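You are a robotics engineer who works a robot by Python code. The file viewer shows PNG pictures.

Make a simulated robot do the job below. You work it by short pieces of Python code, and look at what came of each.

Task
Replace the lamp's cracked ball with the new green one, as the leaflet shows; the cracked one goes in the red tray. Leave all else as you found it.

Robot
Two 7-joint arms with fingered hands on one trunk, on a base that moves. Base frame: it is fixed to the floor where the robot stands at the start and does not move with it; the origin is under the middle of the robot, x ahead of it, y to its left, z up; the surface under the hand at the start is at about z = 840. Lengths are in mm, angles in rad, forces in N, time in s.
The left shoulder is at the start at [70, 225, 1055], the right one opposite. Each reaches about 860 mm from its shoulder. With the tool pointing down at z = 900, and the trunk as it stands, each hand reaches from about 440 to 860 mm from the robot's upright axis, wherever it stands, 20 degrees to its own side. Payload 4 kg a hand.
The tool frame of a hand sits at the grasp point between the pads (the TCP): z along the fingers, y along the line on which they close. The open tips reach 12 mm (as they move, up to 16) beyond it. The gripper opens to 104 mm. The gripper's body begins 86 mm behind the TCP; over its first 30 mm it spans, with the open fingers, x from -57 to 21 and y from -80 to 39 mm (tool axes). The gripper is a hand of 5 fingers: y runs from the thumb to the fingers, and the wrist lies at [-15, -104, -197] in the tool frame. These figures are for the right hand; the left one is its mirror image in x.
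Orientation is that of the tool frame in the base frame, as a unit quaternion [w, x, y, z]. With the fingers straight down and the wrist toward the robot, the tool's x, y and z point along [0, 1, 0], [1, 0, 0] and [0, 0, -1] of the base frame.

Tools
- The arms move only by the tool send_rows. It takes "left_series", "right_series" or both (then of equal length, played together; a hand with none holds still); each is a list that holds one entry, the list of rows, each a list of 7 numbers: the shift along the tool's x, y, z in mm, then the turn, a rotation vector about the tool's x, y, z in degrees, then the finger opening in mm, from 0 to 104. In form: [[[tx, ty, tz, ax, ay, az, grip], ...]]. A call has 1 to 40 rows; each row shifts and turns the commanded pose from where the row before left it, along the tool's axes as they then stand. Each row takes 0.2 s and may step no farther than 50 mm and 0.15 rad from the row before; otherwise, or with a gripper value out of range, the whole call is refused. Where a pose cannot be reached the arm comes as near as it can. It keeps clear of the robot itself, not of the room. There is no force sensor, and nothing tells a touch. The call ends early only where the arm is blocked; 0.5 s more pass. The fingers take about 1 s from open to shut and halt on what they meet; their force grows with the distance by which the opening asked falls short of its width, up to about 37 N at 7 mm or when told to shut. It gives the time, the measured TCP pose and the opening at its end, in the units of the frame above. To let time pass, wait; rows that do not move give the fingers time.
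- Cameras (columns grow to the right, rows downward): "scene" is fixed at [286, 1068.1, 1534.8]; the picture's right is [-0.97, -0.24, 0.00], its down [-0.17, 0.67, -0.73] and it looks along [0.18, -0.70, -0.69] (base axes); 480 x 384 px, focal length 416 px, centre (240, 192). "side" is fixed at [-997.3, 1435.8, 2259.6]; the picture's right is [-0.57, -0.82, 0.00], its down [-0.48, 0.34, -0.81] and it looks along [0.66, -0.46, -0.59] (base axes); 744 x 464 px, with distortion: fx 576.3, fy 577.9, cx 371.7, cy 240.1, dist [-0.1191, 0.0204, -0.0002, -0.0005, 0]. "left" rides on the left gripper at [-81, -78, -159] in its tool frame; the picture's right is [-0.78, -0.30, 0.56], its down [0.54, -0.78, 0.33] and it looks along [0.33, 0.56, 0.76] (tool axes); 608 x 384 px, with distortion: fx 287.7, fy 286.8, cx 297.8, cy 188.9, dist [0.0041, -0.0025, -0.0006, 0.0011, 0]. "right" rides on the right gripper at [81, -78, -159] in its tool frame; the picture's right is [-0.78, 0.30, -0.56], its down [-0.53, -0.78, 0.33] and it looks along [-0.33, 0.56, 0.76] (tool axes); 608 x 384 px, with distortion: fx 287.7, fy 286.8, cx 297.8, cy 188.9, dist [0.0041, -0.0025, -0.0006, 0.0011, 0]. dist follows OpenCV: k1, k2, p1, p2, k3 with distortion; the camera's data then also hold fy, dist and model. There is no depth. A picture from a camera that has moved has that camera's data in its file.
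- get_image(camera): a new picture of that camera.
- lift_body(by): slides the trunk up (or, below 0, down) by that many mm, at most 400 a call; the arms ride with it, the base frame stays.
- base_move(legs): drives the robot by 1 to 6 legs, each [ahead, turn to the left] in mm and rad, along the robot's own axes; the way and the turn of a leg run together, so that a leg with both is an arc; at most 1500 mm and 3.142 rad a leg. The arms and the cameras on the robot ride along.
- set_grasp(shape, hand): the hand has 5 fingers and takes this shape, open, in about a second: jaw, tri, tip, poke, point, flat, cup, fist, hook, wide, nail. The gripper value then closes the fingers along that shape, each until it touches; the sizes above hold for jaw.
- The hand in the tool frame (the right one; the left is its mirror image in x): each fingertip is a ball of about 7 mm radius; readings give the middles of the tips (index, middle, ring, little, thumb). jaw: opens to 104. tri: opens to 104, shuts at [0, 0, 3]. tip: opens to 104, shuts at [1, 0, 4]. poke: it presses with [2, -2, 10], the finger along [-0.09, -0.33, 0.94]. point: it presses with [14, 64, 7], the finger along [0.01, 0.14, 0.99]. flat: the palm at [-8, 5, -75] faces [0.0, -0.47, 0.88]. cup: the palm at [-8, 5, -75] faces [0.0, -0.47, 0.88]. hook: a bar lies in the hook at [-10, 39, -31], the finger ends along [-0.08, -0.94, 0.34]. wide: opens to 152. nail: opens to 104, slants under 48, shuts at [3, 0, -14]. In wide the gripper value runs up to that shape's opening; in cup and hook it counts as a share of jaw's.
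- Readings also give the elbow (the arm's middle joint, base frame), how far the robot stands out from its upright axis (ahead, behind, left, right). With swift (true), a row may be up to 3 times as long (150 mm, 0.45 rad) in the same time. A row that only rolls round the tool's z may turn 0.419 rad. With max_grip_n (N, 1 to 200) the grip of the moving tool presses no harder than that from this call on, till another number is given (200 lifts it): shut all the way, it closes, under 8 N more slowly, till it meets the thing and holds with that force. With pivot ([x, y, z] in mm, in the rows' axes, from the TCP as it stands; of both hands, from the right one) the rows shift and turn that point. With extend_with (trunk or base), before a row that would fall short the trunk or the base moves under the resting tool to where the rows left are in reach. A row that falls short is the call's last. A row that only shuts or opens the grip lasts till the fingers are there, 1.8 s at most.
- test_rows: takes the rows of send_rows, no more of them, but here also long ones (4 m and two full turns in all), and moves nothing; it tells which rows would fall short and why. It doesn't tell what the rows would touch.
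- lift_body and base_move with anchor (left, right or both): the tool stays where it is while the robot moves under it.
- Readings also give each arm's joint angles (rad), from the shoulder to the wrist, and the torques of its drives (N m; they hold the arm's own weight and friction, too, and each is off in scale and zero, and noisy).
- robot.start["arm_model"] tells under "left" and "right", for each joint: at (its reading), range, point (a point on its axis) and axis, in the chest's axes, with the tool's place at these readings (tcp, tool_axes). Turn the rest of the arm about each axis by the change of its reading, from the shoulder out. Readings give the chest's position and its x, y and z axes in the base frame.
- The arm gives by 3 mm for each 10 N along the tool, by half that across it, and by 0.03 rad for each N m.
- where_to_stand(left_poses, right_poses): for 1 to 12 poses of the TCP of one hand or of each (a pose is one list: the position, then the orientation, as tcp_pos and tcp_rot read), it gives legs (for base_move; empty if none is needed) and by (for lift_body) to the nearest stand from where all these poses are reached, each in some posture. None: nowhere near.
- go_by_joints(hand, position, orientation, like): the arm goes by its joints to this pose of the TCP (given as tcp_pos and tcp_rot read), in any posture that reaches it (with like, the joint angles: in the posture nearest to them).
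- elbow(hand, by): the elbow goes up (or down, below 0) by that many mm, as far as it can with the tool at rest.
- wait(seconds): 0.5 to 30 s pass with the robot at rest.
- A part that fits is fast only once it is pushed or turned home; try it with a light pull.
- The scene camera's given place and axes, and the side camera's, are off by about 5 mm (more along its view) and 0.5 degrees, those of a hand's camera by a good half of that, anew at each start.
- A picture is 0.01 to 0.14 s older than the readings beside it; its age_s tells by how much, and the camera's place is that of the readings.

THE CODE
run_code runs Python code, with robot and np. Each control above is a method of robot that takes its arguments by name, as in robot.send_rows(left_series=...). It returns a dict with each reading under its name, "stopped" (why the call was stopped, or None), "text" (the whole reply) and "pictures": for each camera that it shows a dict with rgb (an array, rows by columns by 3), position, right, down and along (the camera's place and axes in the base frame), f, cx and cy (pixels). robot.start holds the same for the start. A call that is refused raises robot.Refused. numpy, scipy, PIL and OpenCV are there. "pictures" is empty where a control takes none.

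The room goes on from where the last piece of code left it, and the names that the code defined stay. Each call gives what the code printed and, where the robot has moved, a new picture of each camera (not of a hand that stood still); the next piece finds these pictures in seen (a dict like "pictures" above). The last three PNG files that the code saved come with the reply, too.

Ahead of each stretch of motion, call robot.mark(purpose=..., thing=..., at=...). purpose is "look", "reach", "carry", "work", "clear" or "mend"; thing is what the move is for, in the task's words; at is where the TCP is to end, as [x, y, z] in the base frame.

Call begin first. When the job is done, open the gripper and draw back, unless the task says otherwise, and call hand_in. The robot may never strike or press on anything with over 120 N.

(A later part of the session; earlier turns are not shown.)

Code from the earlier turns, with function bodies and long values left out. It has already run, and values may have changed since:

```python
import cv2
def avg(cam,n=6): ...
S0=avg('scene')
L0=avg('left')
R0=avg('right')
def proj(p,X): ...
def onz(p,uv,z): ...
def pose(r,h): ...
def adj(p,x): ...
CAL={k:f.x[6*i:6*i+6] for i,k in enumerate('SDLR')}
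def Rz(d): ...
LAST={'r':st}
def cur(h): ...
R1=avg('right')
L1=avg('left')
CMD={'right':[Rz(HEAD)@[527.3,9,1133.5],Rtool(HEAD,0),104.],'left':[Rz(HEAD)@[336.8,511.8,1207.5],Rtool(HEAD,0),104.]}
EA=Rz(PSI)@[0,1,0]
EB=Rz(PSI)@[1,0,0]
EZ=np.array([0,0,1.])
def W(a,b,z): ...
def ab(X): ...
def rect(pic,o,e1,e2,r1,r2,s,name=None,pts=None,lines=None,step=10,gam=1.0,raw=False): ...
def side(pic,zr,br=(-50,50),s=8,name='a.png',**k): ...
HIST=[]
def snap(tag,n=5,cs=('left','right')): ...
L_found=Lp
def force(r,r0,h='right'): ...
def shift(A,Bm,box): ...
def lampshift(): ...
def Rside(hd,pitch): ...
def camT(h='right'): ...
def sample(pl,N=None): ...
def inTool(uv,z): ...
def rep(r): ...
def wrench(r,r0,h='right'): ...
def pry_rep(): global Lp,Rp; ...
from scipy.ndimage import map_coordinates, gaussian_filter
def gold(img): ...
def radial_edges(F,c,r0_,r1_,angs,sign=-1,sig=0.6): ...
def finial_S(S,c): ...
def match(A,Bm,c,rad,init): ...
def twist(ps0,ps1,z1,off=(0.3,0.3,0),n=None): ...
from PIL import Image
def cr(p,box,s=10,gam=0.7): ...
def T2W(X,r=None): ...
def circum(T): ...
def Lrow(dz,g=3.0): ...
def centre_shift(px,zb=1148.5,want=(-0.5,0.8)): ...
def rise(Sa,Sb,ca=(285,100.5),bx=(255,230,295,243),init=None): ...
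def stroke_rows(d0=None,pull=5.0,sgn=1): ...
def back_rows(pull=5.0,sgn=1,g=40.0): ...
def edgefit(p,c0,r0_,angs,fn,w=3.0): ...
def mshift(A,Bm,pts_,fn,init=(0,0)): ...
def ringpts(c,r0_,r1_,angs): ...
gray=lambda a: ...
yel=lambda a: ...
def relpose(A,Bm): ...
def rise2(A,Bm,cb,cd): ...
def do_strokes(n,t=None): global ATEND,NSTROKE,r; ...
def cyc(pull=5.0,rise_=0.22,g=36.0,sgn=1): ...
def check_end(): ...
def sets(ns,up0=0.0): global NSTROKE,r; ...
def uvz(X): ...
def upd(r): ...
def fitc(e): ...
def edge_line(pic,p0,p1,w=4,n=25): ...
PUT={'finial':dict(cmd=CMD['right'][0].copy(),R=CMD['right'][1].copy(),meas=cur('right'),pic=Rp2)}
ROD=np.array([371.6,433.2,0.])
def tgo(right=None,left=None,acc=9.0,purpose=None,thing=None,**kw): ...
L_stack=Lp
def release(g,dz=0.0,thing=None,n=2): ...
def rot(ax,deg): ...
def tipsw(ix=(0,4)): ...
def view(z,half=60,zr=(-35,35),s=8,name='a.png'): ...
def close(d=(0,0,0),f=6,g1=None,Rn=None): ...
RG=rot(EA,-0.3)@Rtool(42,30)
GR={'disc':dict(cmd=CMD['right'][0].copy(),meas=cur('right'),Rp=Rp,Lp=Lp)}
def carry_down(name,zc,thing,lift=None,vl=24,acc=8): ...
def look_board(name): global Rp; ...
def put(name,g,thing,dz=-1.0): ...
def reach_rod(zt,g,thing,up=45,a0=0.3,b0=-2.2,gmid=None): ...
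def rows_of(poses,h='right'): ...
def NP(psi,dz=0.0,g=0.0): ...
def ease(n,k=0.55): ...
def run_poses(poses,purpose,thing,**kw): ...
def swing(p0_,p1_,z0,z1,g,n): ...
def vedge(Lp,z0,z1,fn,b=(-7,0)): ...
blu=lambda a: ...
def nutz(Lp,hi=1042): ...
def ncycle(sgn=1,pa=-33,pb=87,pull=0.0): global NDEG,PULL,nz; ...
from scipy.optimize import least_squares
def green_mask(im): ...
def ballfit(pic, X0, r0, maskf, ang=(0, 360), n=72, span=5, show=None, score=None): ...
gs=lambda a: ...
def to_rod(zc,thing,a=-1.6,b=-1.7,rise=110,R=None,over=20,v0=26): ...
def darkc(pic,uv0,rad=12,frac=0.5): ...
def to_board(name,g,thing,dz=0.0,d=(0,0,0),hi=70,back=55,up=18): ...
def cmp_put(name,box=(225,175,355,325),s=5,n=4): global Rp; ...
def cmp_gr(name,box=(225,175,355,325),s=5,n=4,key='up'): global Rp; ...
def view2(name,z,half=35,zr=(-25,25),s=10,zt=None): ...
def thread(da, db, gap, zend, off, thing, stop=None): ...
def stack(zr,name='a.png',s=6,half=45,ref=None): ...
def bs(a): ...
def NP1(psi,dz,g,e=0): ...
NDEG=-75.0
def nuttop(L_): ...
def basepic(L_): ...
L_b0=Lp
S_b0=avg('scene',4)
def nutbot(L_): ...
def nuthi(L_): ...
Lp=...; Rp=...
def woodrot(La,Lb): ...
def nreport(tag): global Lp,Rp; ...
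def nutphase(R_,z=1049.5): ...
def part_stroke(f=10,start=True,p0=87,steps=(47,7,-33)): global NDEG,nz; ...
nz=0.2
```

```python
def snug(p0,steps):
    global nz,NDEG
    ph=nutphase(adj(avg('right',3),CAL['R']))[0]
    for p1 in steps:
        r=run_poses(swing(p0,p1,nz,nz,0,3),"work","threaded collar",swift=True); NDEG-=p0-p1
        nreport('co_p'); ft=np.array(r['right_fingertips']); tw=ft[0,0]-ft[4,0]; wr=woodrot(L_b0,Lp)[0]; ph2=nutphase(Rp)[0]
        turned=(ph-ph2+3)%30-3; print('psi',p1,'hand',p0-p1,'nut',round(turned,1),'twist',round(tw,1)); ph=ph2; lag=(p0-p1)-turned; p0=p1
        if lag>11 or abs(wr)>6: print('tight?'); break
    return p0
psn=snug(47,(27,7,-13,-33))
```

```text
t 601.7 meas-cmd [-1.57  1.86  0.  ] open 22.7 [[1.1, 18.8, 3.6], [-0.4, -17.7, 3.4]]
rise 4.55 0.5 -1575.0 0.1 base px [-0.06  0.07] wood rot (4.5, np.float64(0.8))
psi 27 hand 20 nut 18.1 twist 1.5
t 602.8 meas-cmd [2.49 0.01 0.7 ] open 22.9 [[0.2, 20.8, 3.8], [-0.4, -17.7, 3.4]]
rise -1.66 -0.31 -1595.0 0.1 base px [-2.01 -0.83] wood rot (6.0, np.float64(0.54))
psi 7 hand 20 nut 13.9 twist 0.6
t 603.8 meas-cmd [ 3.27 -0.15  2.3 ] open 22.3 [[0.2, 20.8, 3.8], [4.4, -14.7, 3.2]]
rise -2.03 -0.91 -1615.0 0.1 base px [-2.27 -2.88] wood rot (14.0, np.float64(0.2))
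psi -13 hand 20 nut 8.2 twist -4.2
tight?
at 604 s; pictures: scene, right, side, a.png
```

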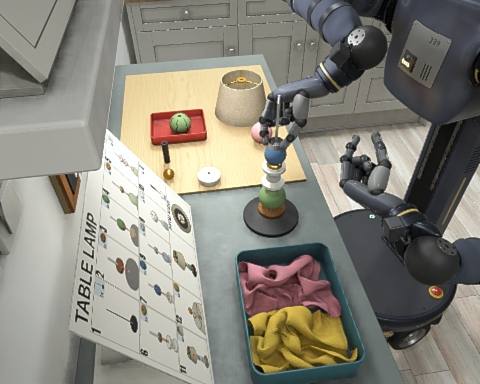

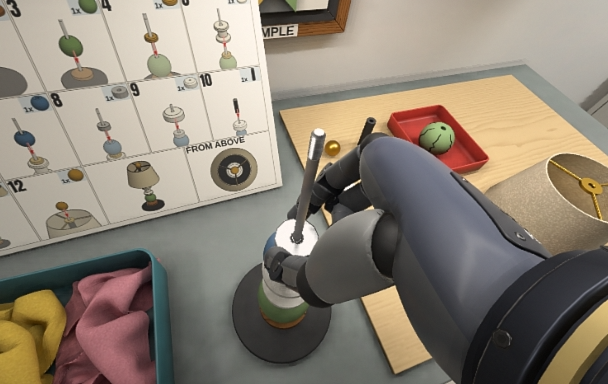

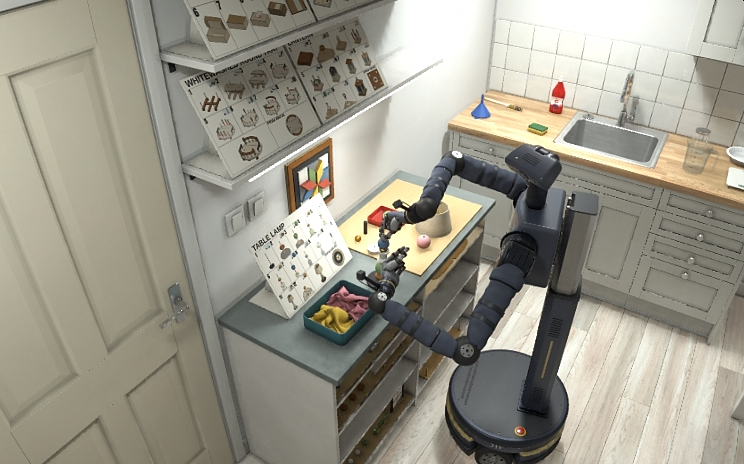

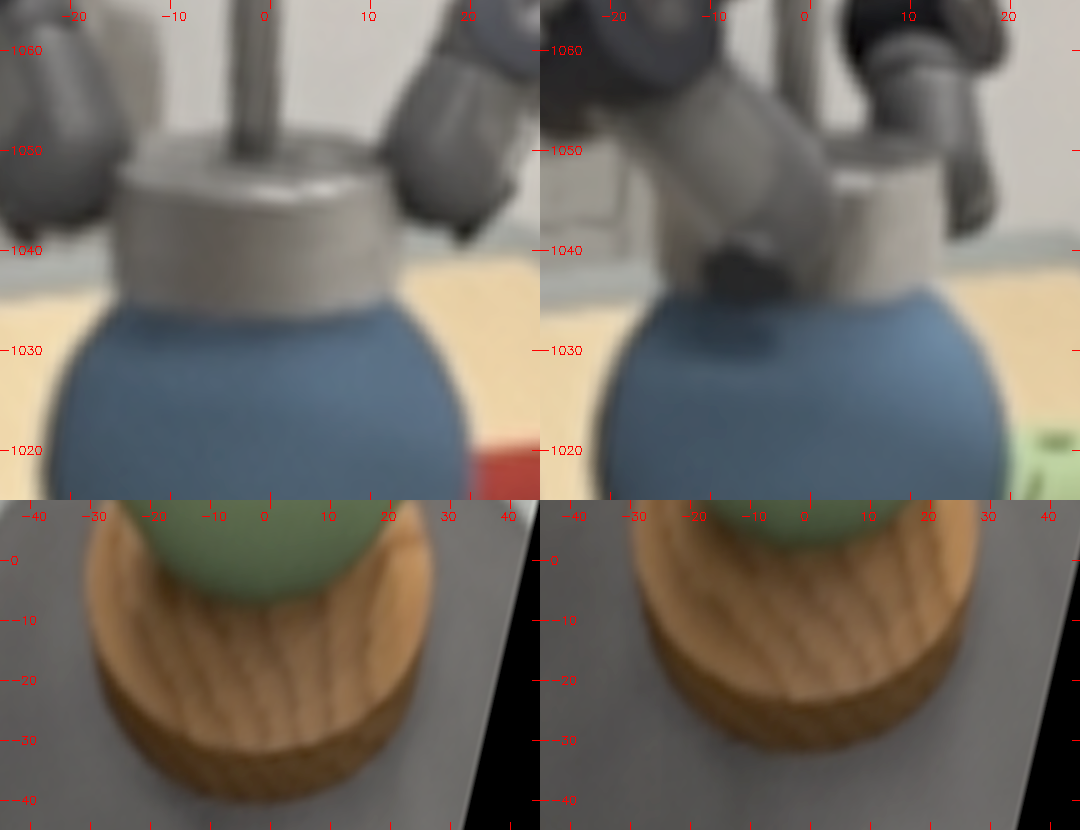

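```python
release(58,dz=0,thing='threaded collar')
Lp,Rp=snap('co_rel',6); Sx=avg('scene',6)
print('base px',shift(S_b0,Sx,(255,230,295,243)))
Image.fromarray(np.hstack([side(L_stack,(850,1170),(-60,60),3.3,None,gam=0.75),side(Lp,(850,1170),(-60,60),3.3,None,gam=0.75)])).save('a.png')
Image.fromarray(np.vstack([rect(Rp,W(0,0,1048),EB,-EA,(-45,45),(-30,40),10,None,gam=0.9)])).save('b.png')
```

```text
base px [-2.25 -3.13  0.99]
at 606 s; pictures: scene, right, side, a.png, b.png
```

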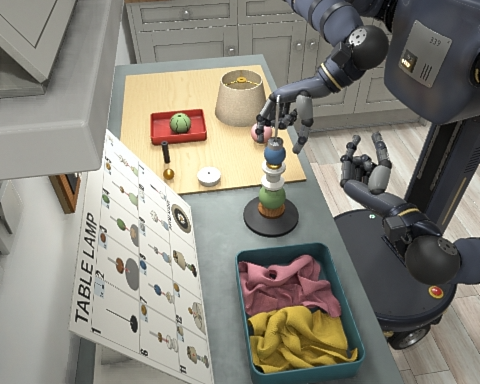

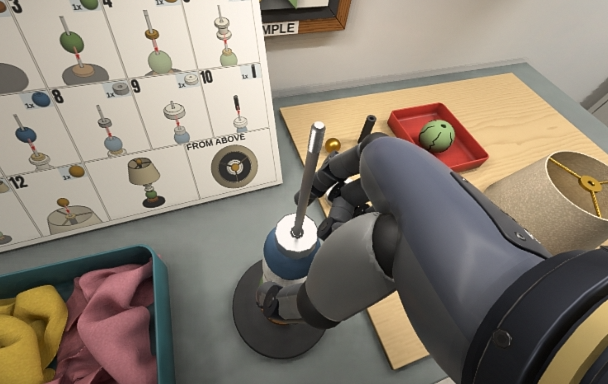

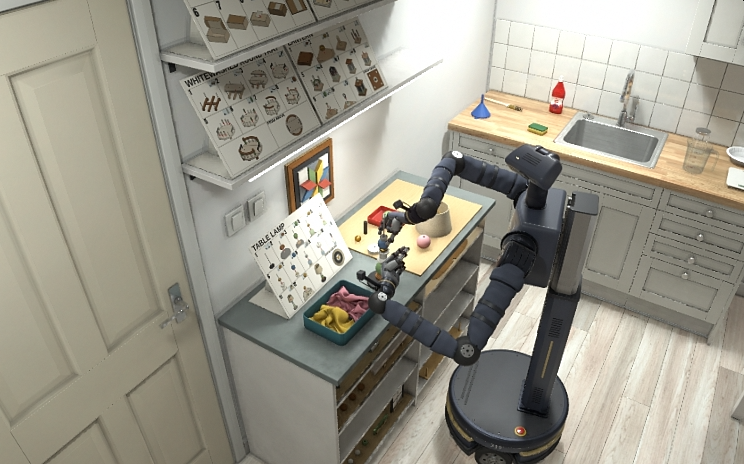

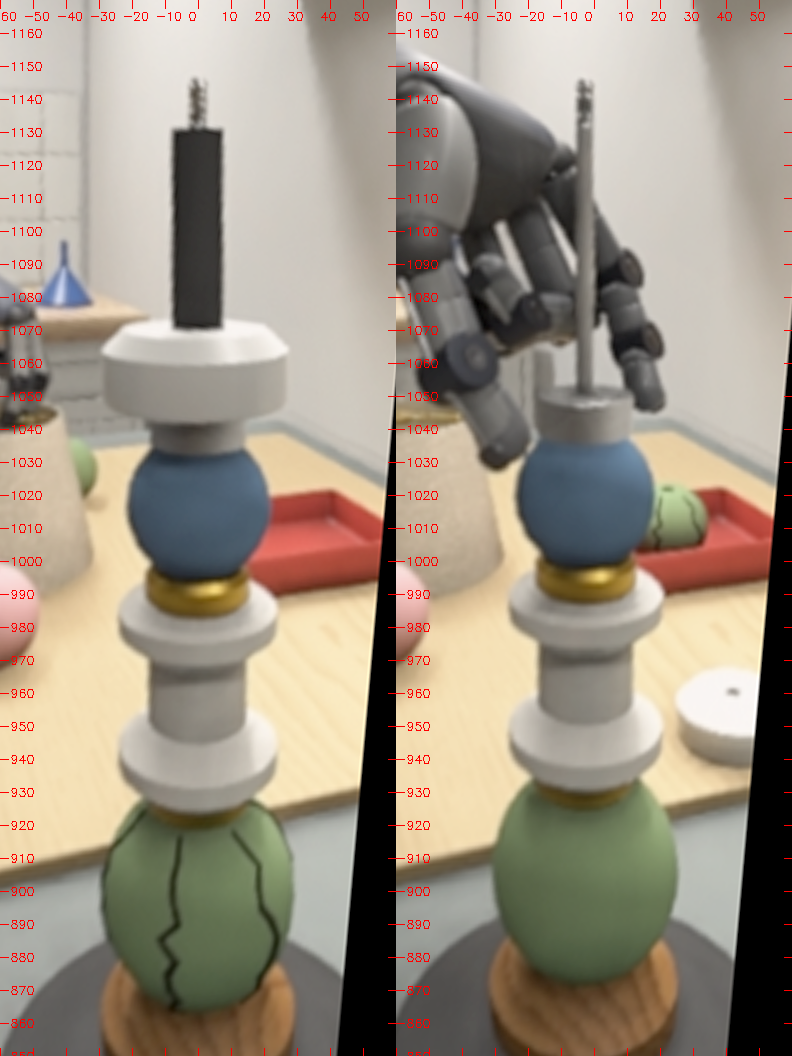

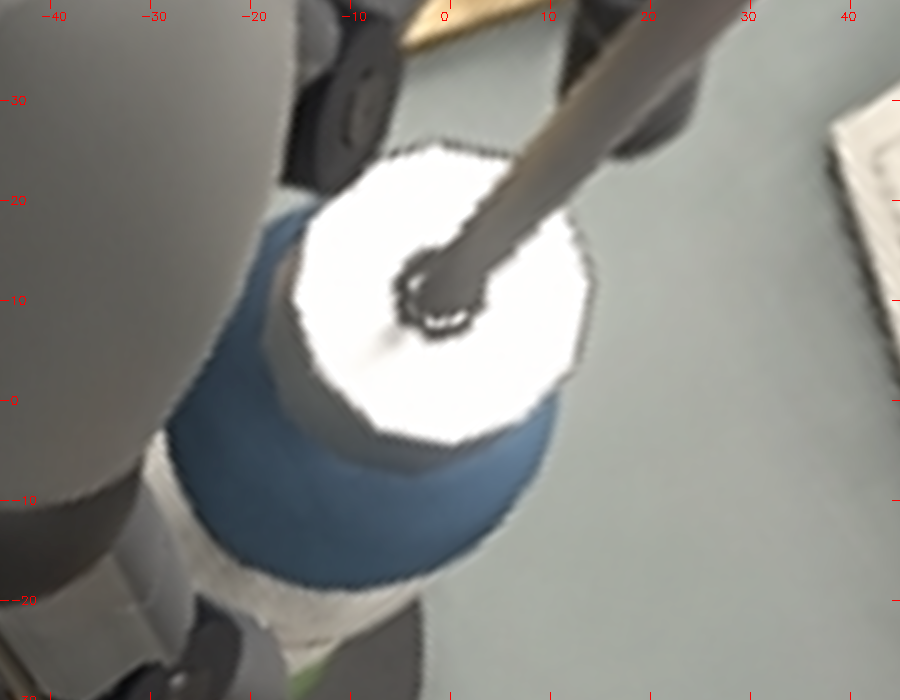

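```python
Sc_=adj(Sx,CAL['S']); u0=np.ravel(proj(Sc_,W(0,0,848)+[0,60,0])); dX=np.ravel(onz(Sc_,u0+[-2.25,-3.13],848))-np.ravel(onz(Sc_,u0,848)); print('scene dX',dX,dX@EA,dX@EB)
def gc(L_,X0):
    f_=ballfit(L_,X0,29,0.15,score=gs,span=5,n=120); return ab(onz(L_,f_['px'],899.3)),f_['inl'].sum()
for i in (84,91,92,93):
    print(HIST[i]['tag'],gc(adj(HIST[i]['left'],CAL['L']),W(0,-1,899.3)))
print('b0',gc(L_b0,W(0,-1,899.3)),'now',gc(Lp,W(-10,-2,899.3)))
print('bg shift px',shift(L_b0,Lp,(330,10,440,200)))
print([(i,h['tag'],[k for k in ('left','right','scene') if k in h]) for i,h in enumerate(HIST[:20])])
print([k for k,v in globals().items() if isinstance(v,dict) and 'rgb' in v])
```

```text
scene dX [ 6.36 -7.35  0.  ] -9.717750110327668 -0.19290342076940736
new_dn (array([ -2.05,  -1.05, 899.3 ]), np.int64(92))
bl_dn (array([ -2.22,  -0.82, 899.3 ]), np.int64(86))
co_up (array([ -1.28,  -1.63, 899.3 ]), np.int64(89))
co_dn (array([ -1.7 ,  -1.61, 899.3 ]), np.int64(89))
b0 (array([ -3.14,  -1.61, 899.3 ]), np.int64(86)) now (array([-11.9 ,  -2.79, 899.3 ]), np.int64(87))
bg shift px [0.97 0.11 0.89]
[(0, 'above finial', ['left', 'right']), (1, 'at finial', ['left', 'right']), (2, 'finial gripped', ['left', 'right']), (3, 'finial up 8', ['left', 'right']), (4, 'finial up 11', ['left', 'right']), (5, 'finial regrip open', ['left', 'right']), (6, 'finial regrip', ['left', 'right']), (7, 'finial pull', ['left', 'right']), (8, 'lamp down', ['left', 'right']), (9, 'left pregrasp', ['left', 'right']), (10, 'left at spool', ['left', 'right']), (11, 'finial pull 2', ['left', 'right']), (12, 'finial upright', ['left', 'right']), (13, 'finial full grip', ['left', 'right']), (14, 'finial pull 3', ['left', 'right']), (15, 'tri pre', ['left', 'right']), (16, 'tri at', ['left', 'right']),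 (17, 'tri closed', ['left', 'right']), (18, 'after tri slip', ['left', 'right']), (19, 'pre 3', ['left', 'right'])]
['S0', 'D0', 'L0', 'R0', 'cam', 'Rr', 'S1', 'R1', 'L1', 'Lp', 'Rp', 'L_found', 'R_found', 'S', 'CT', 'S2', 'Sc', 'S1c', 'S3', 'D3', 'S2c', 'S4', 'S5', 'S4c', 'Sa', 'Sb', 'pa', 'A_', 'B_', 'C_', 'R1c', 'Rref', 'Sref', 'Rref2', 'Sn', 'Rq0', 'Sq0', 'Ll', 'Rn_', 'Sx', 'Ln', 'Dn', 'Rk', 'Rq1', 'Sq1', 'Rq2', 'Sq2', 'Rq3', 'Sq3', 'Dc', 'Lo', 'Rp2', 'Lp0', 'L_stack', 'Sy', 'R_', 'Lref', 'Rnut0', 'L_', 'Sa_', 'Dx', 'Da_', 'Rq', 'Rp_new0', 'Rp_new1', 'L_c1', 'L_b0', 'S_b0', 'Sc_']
at 606 s; pictures: none, as the robot has not moved
```

```python
ROD_old=ROD.copy(); ROD=ROD-9.7*EA-0.8*EB; print(ROD)
R_orig=np.array([368,435.5,0.])
def top(pic,c,s=4,half=45): 
    a=rect(pic,c+[0,0,872],np.array([1.,0,0]),np.array([0,1.,0]),(-half,half),(-half,half),s,None,gam=0.7,step=100); return a
cands=[('L0',adj(L0,CAL['L'])),('R0',adj(R0,CAL['R'])),('L1',adj(L1,CAL['L'])),('R1',adj(R1,CAL['R'])),('H0L',adj(HIST[0]['left'],CAL['L'])),('H0R',adj(HIST[0]['right'],CAL['R'])),('H1L',adj(HIST[1]['left'],CAL['L'])),('L_found',L_found),('S0',adj(S0,CAL['S']))]
ims=[]
for n_,p_ in cands:
    a=top(p_,R_orig).copy(); cv2.putText(a,n_,(5,20),0,0.6,(255,0,0),2); ims.append(a); print(n_,np.round(p_['position']))
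for n_,p_,c_ in (('stack',L_stack,ROD_old),('b0',L_b0,ROD_old),('now',Lp,ROD)):
    a=top(p_,c_).copy(); cv2.putText(a,n_,(5,20),0,0.6,(255,0,0),2); ims.append(a)
Image.fromarray(np.vstack([np.hstack(ims[i:i+4]) for i in (0,4,8)])).save('a.png')
```

```text
[377.5  425.46   0.  ]
L0 [ 254.  431. 1286.]
R0 [ 450.   88. 1212.]
L1 [ -40.  499. 1367.]
R1 [ 317.  331. 1293.]
H0L [ 178.  645. 1113.]
H0R [ 316.  373. 1371.]
H1L [ 178.  645. 1113.]
L_found [ 178.  645. 1113.]
S0 [ 287. 1057. 1528.]
at 606 s; pictures: a.png
```

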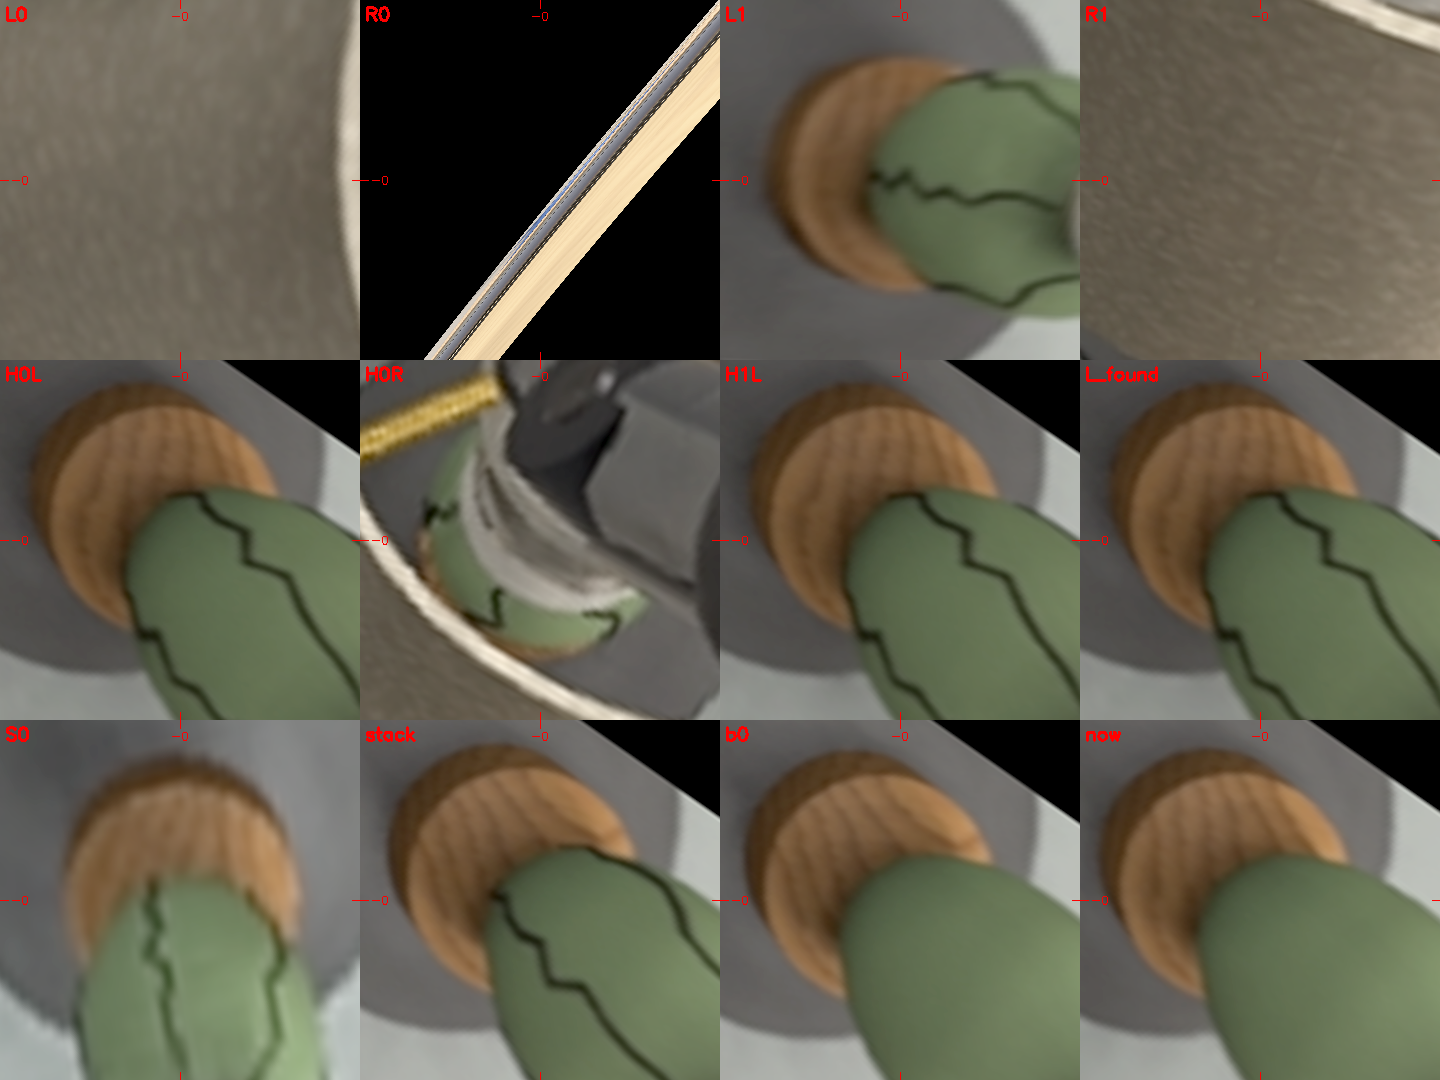

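```python
c=CMD['right'][0].copy(); pe=PUT['disc']['cmd']+0.6*EB+[0,0,1.0]; bk=Rz(-55)@(-EA)
w=[dict(p=c+62*bk+[6,0,4],g=58,v=24,rc=28),dict(p=pe+[0,0,85],R=RG,g=76,rc=45),dict(p=pe,g=76,v=22)]
r=tgo(right=w,purpose="reach",thing="white disc"); cmp_put('disc',box=(215,165,365,335),s=4)
```

```text
right N 18 t 609.8 cmd [546.91 348.04 863.1 ] meas-cmd [-2.01 -0.04  0.7 ] rot mrad [ 4.08  4.62 -4.51] open 74.6
meas now - at release (a,b,z) [ 1.05 -0.27  2.9 ]
at 610 s; pictures: scene, right, side, a.png
```

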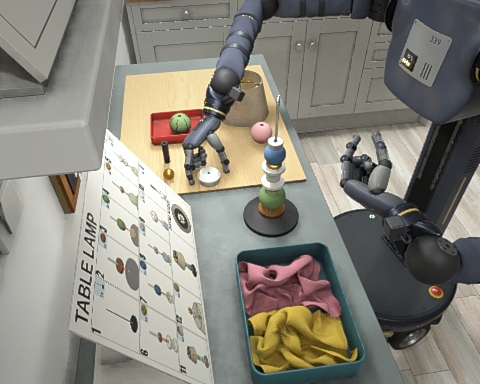

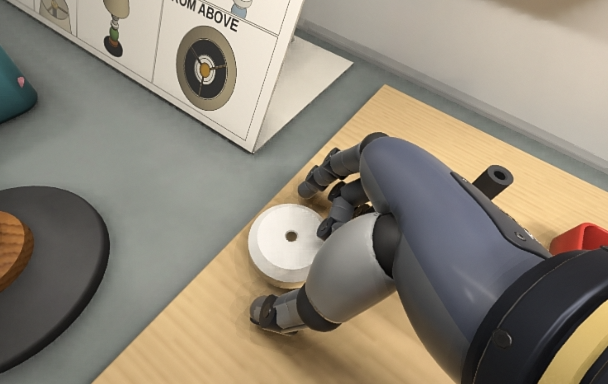

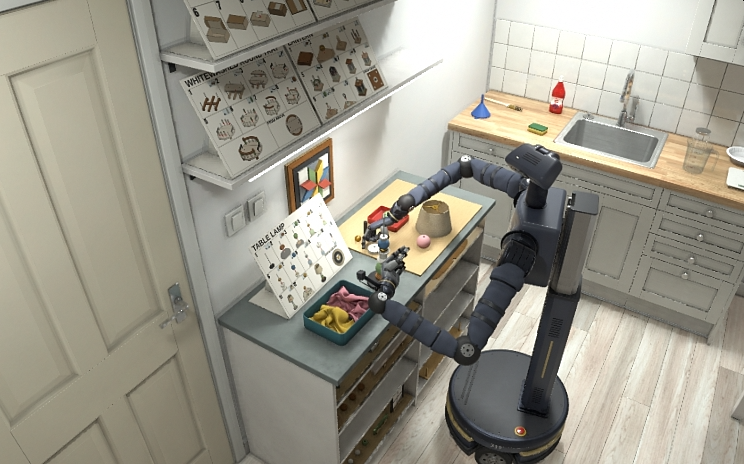

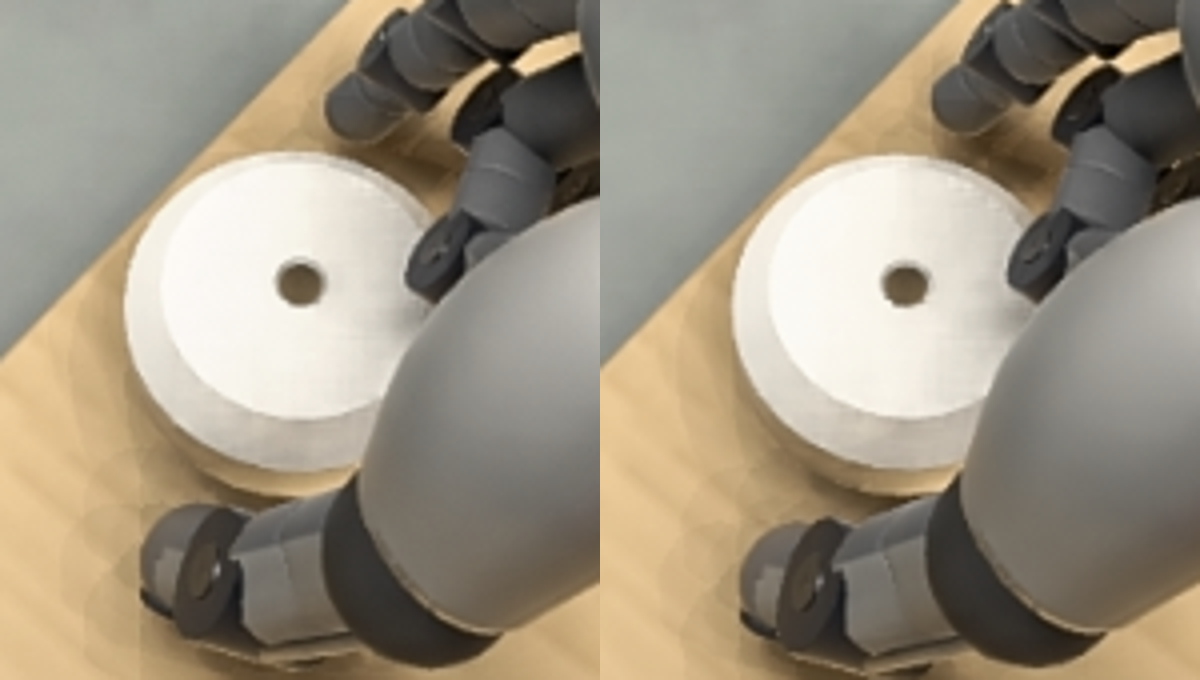

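```python
D=-2.4*EA-0.4*EB+[0,0,-0.6]; robot.mark(purpose="reach",thing="white disc",at=[float(x) for x in CMD['right'][0]+D])
r=close(D,f=8,g1=68); cmp_gr('disc',box=(215,165,365,335),s=4)
```

```text
closed t 611.5 open 50.6 [[-0.2, 30.1, 3.7], [-0.3, -35.1, 3.1]] tcp [-172.34   72.51  861.4 ]
at 611 s; pictures: scene, right, side, a.png
```

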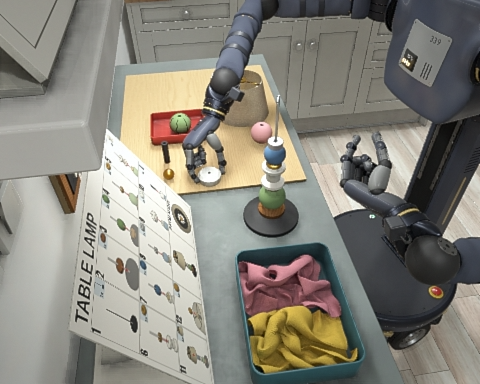

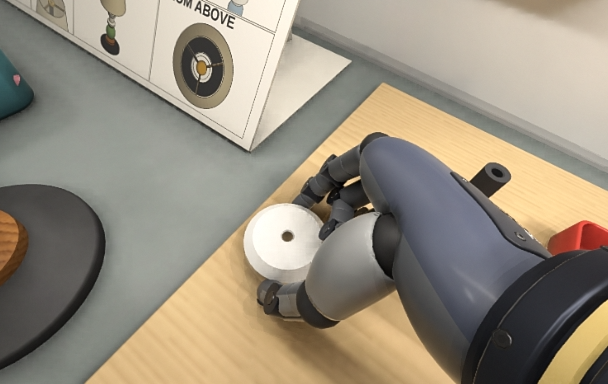

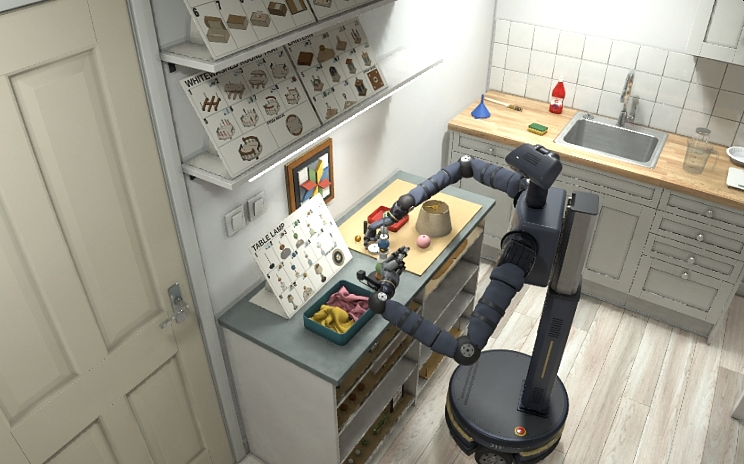

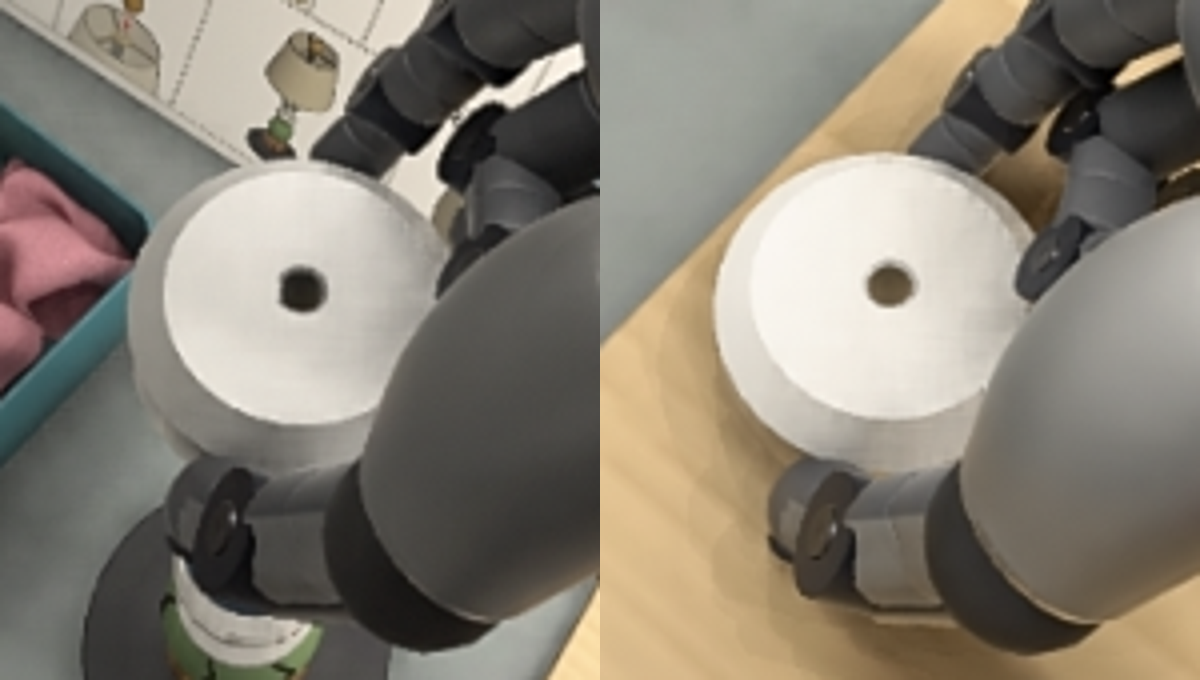

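```python
r=to_rod(1174,'white disc',a=-1.7,b=-1.1,rise=150,v0=26,over=16)
Lp,Rp=snap('di_up',6)
def view3(name,z,half=40,zr=(-28,32),s=9,zt=None):
    global ROD
    o=[]; Rn_=ROD
    for L_,R_,c_ in ((GR[name]['up']['Lp'],GR[name]['up']['Rp'],ROD_old),(Lp,Rp,Rn_)):
        ROD=c_
        o.append(np.vstack([side(L_,(z+zr[0],z+zr[1]),(-half,half),s,None,gam=0.9),rect(R_,W(0,0,z if zt is None else zt),EB,-EA,(-half,half),(-32,32),s,None,gam=0.9)]))
    ROD=Rn_; Image.fromarray(np.hstack(o)).save('a.png'); print('now',ab(cur('right')[0]),LAST['r']['right_fingertips'][::4])
view3('disc',1160,zt=1181)
```

```text
right N 20 t 615.8 cmd [ 377.82  423.46 1174.  ] meas-cmd [ 1.48 -0.66  0.6 ] rot mrad [ 3.61  4.84 -6.28] open 48.8
now [  -3.18   -0.44 1174.6 ] [[-0.2, 30.1, 3.7], [-0.3, -35.1, 3.1]]
at 616 s; pictures: scene, right, side, a.png
```

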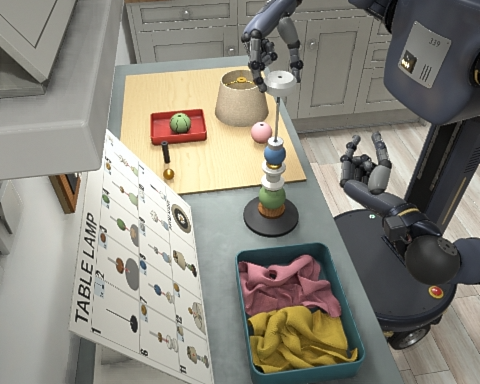

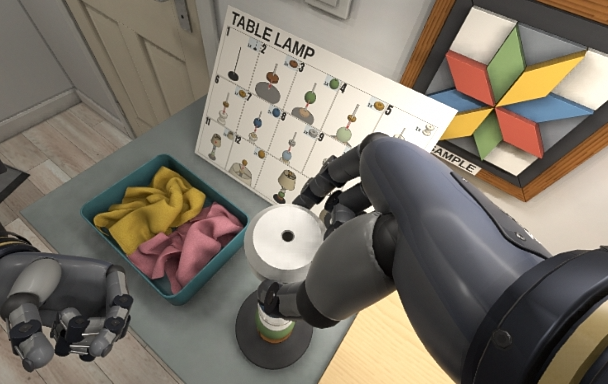

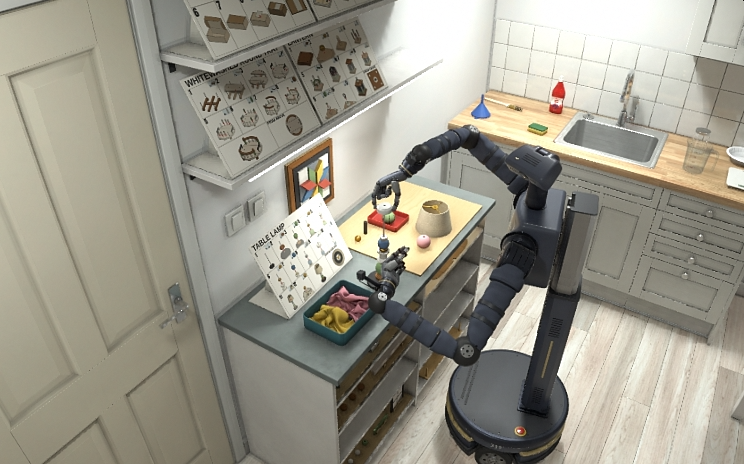

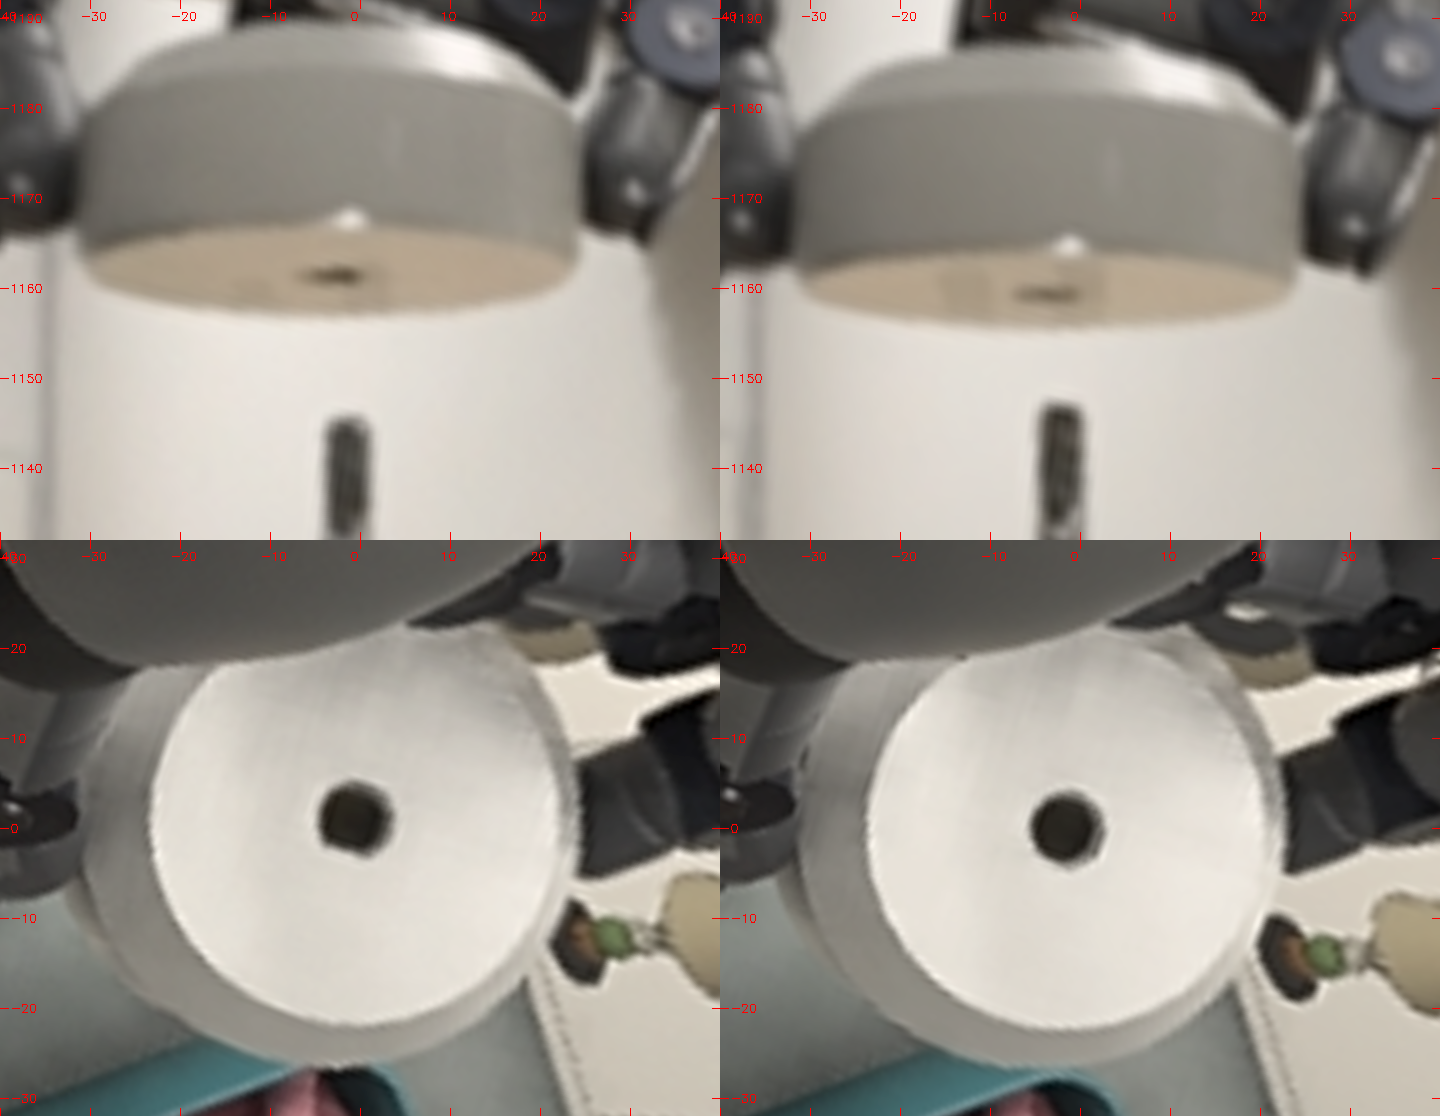

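```python
def circfit(pic,c0,r0,score,span=4,n=120,thr=0.2,sign=1,show=None):
    from scipy.ndimage import map_coordinates,gaussian_filter1d
    F=score(pic['rgb'].astype(float)); P_=[]
    for t in np.radians(np.linspace(0,360,n,endpoint=False)):
        rr=np.linspace(r0-span,r0+span,61); X=c0+np.outer(rr,[np.cos(t),np.sin(t),0]); uv=proj(pic,X)
        if uv.min()<1 or uv[:,0].max()>F.shape[1]-2 or uv[:,1].max()>F.shape[0]-2: continue
        pr=map_coordinates(F,[uv[:,1],uv[:,0]],order=1); g_=sign*gaussian_filter1d(pr,2.5,order=1); j=np.argmax(g_)
        if 3<j<57 and g_[j]>thr: P_.append(X[j,:2])
    P_=np.array(P_); res=lambda x:np.linalg.norm(P_-x[:2],axis=1)-x[2]
    s=least_squares(res,[*c0[:2],r0],loss='cauchy',f_scale=0.4); return np.r_[s.x[:2],c0[2]],s.x[2],int((abs(res(s.x))<0.8).sum())
gray=lambda a:a.mean(-1)
Hd={h['tag']:h for h in HIST}
for tag,c_,zt_ in (('disc up',ROD_old,1184.7),('crk_up',ROD_old,1223.5),('new_up',ROD_old,1215.5),('new_in',ROD_old,1188),('bl_up',ROD_old,1197.7),('co_up',ROD_old,1169.3),('sp_in',ROD_old,1196),('di_up',ROD,1182.5)):
    R_=adj(Hd[tag]['right'],CAL['R']); cb,rb,nb=circfit(R_,c_+[0,0,850],67,gray,span=8); h,dh=darkc(R_,proj(R_,c_+[0,0,zt_]),rad=11,frac=0.6); X=onz(R_,h,zt_)
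    print(tag,'base',np.round([(cb-c_)@EA,(cb-c_)@EB,rb],1),nb,'hole',np.round([(X-c_)@EA,(X-c_)@EB],1),'diff a %.1f b %.1f'%((X-cb)@EA,(X-cb)@EB))
```

```text
disc up base [ 0.7 -2.4 61.9] 77 hole [-1.3 -2.3] diff a -2.0 b 0.1
crk_up base [-1.1 -3.  61.9] 73 hole [-0.3 -3.1] diff a 0.9 b -0.1
new_up base [ 0.4 -3.1 61.8] 77 hole [ 0.1 -1.8] diff a -0.3 b 1.3
new_in base [ 0.3 -2.7 62.1] 80 hole [-0.1 -2.4] diff a -0.4 b 0.3
bl_up base [-1.4 -3.3 61.8] 72 hole [-0.9 -3. ] diff a 0.5 b 0.3
co_up base [ 0.4 -3.4 61.9] 85 hole [ 2.  -0.2] diff a 1.6 b 3.2
sp_in base [ 0.4 -3.1 61.9] 82 hole [-1.1 -0.1] diff a -1.5 b 3.0
di_up base [ 1.  -1.8 61.8] 77 hole [-0.1 -2.2] diff a -1.1 b -0.4
at 616 s; pictures: none, as the robot has not moved
```

```python
def cam_at_cmd(h,pic=None):
    R_=adj(h['right'],CAL['R']) if pic is None else pic; pm,Rm=pose(h['r'],'right'); pc,Rc_=h['cmd'][0],h['cmd'][1]
    Q=Rc_@Rm.T; q=dict(R_); q['position']=pc+Q@(np.array(R_['position'])-pm)
    for k in ('right','down','along'): q[k]=Q@np.array(R_[k])
    return q
for tag,c_,zt_ in (('disc up',ROD_old,1184.7),('crk_up',ROD_old,1223.5),('new_up',ROD_old,1215.5),('new_in',ROD_old,1188),('r4_up',ROD_old,1169.5),('bl_up',ROD_old,1197.7),('co_up',ROD_old,1169.3),('sp_up',ROD_old,1217),('sp_in',ROD_old,1196),('di_up',ROD,1182.5)):
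    R_=cam_at_cmd(Hd[tag]); cb,rb,nb=circfit(R_,c_+[0,0,850],64,gray,span=8); h,dh=darkc(R_,proj(R_,c_+[0,0,zt_]),rad=11,frac=0.6); X=onz(R_,h,zt_)
    print(tag,'base',np.round([(cb-c_)@EA,(cb-c_)@EB,rb],1),nb,'hole',np.round([(X-c_)@EA,(X-c_)@EB],1),'diff a %.1f b %.1f'%((X-cb)@EA,(X-cb)@EB))
```

```text
disc up base [ 0.3 -3.4 62.2] 78 hole [-1.2 -1.6] diff a -1.5 b 1.8
crk_up base [-0.5 -5.4 61.8] 79 hole [ 0.7 -4.4] diff a 1.1 b 1.1
new_up base [ 0.7 -5.3 61.9] 76 hole [ 1.5 -3.6] diff a 0.7 b 1.7
new_in base [ 0.7 -3.  62.1] 81 hole [ 1.2 -2.4] diff a 0.4 b 0.6
r4_up base [ 0.7 -4.8 62. ] 90 hole [ 1.6 -0.5] diff a 0.9 b 4.3
bl_up base [-1.1 -2.2 61.9] 89 hole [ 1.1 -1.2] diff a 2.2 b 1.0
co_up base [-1.7 -4.5 61.8] 89 hole [ 1.2 -1.5] diff a 2.9 b 3.0
sp_up base [ 2.4 -3.1 62. ] 80 hole [ 2.5 -1.4] diff a 0.1 b 1.7
sp_in base [ 1.9 -3.  62.2] 81 hole [1.1 0.4] diff a -0.8 b 3.4
di_up base [ 0.6 -2.2 61.7] 77 hole [ 1.4 -3.2] diff a 0.8 b -1.0
at 616 s; pictures: none, as the robot has not moved
```

```python
c=CMD['right'][0].copy(); p1=c+0.3*EA+1.6*EB; r0=LAST['r']
r=tgo(right=[dict(p=p1+[0,0,-6],v=6,rc=0),dict(p=p1+[0,0,-17.5],v=4)],acc=3,purpose="carry",thing="white disc"); print('force',force(r,r0))
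Lp,Rp=snap('di_in',5); view3('disc',1150,zt=1165)
```

```text
right N 6 t 617.3 cmd [ 378.8   424.75 1156.5 ] meas-cmd [ 1.6   0.75 -0.7 ] rot mrad [ 3.61  4.84 -6.28] open 48.8
force [ 0.23  0.3  -0.09]
now [  -1.91    2.19 1155.8 ] [[-0.2, 30.1, 3.7], [-0.3, -35.1, 3.1]]
at 617 s; pictures: scene, right, side, a.png
```

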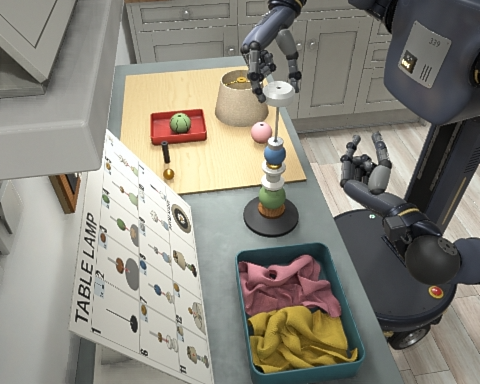

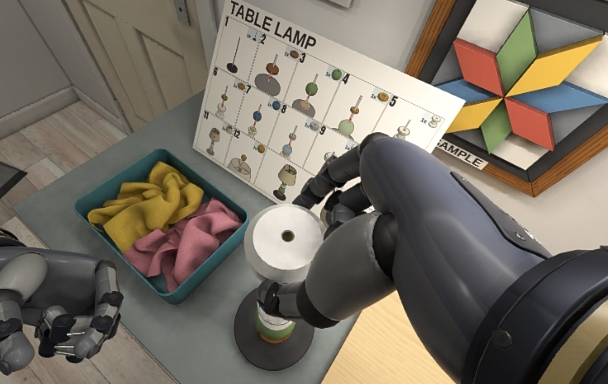

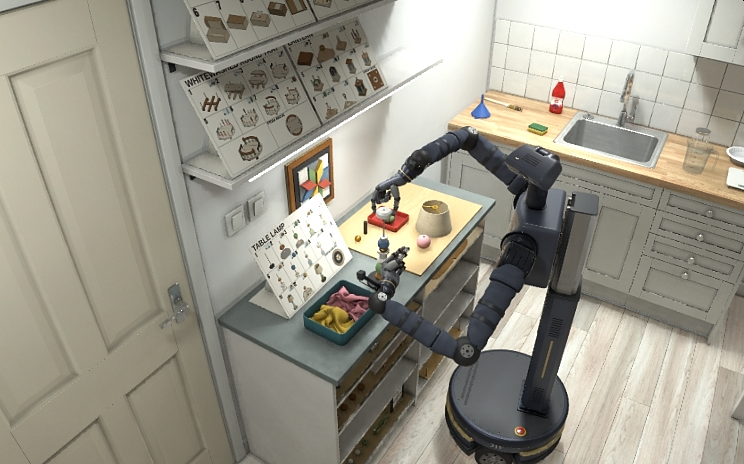

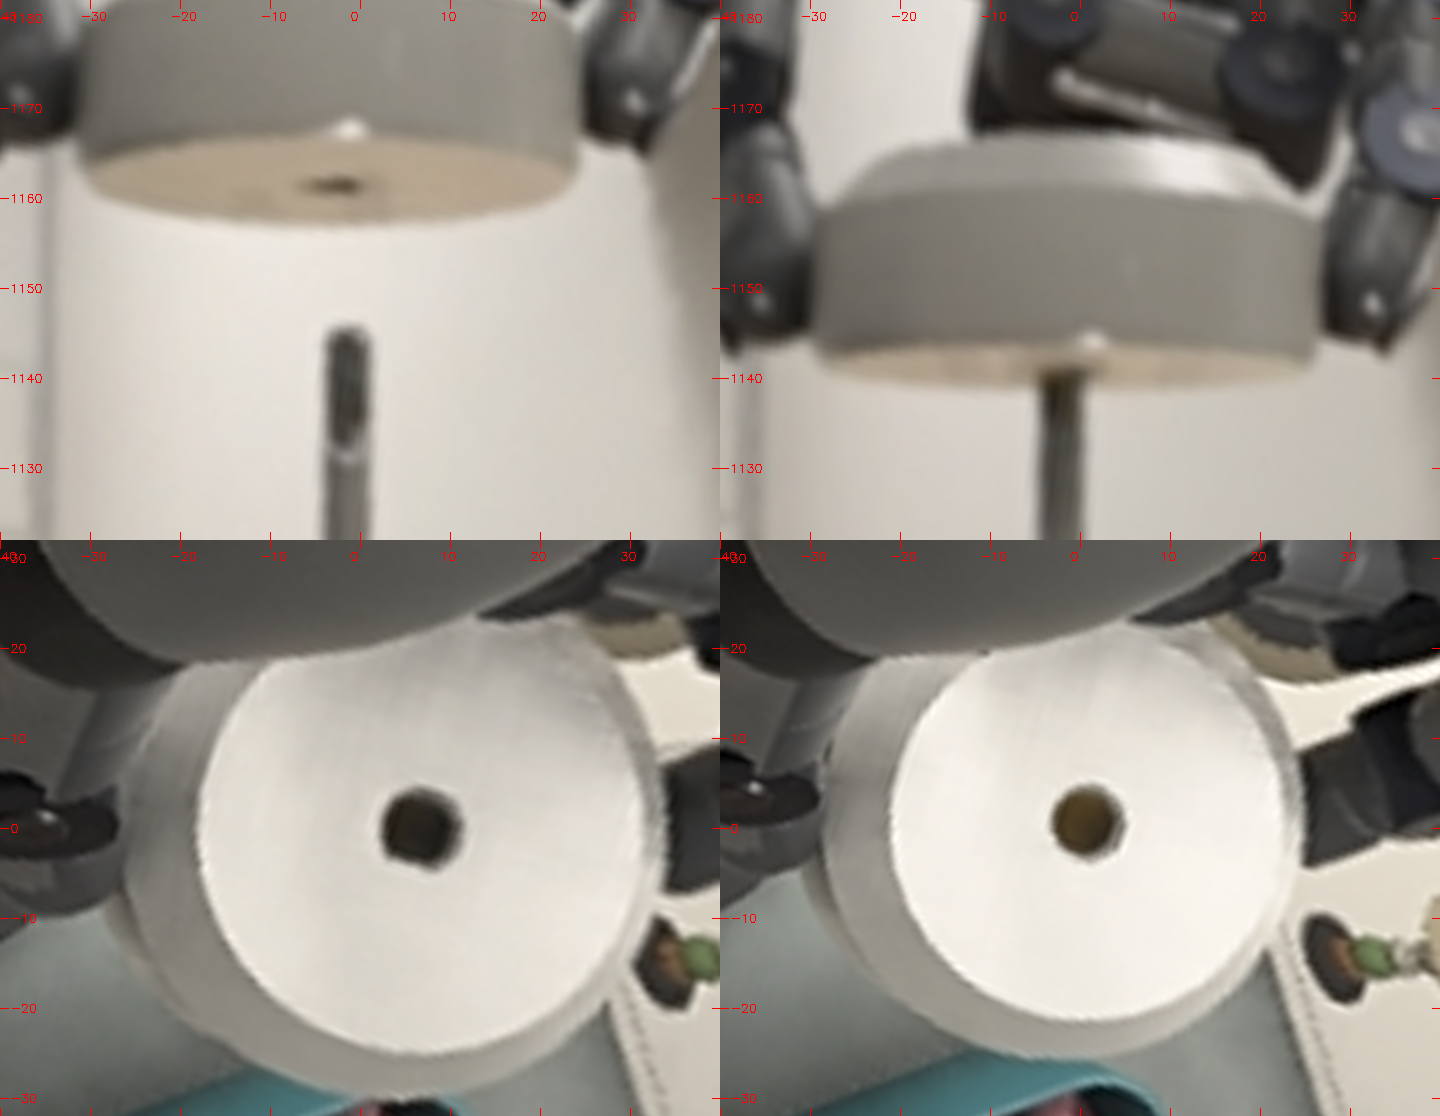

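```python
c=CMD['right'][0].copy(); r0=LAST['r']; xy=c[:2]-0.6*EB[:2]
r=tgo(right=[dict(p=[*xy,1130],v=11,rc=0),dict(p=[*xy,1072],v=20,rc=0),dict(p=[*xy,1063.8],v=5)],acc=5,purpose="carry",thing="white disc"); print('force',force(r,r0))
Lp,Rp=snap('di_dn',5)
def stack2(zr,s=6,half=45,ref=None,cref=None,name='a.png'):
    a=rect(L_stack if ref is None else ref,ROD_old if cref is None else cref,EB,EZ,(-half,half),zr,s,None,gam=0.75)
    Image.fromarray(np.hstack([a,side(Lp,zr,(-half,half),s,None,gam=0.75)])).save(name)
stack2((975,1155),s=6)
```

```text
right N 10 t 619.6 cmd [ 378.36  424.35 1063.8 ] meas-cmd [ 0.94 -0.25  0.5 ] rot mrad [ 4.08  4.62 -4.51] open 48.8
force [-1.81 -1.38 -0.68]
at 620 s; pictures: scene, right, side, a.png
```

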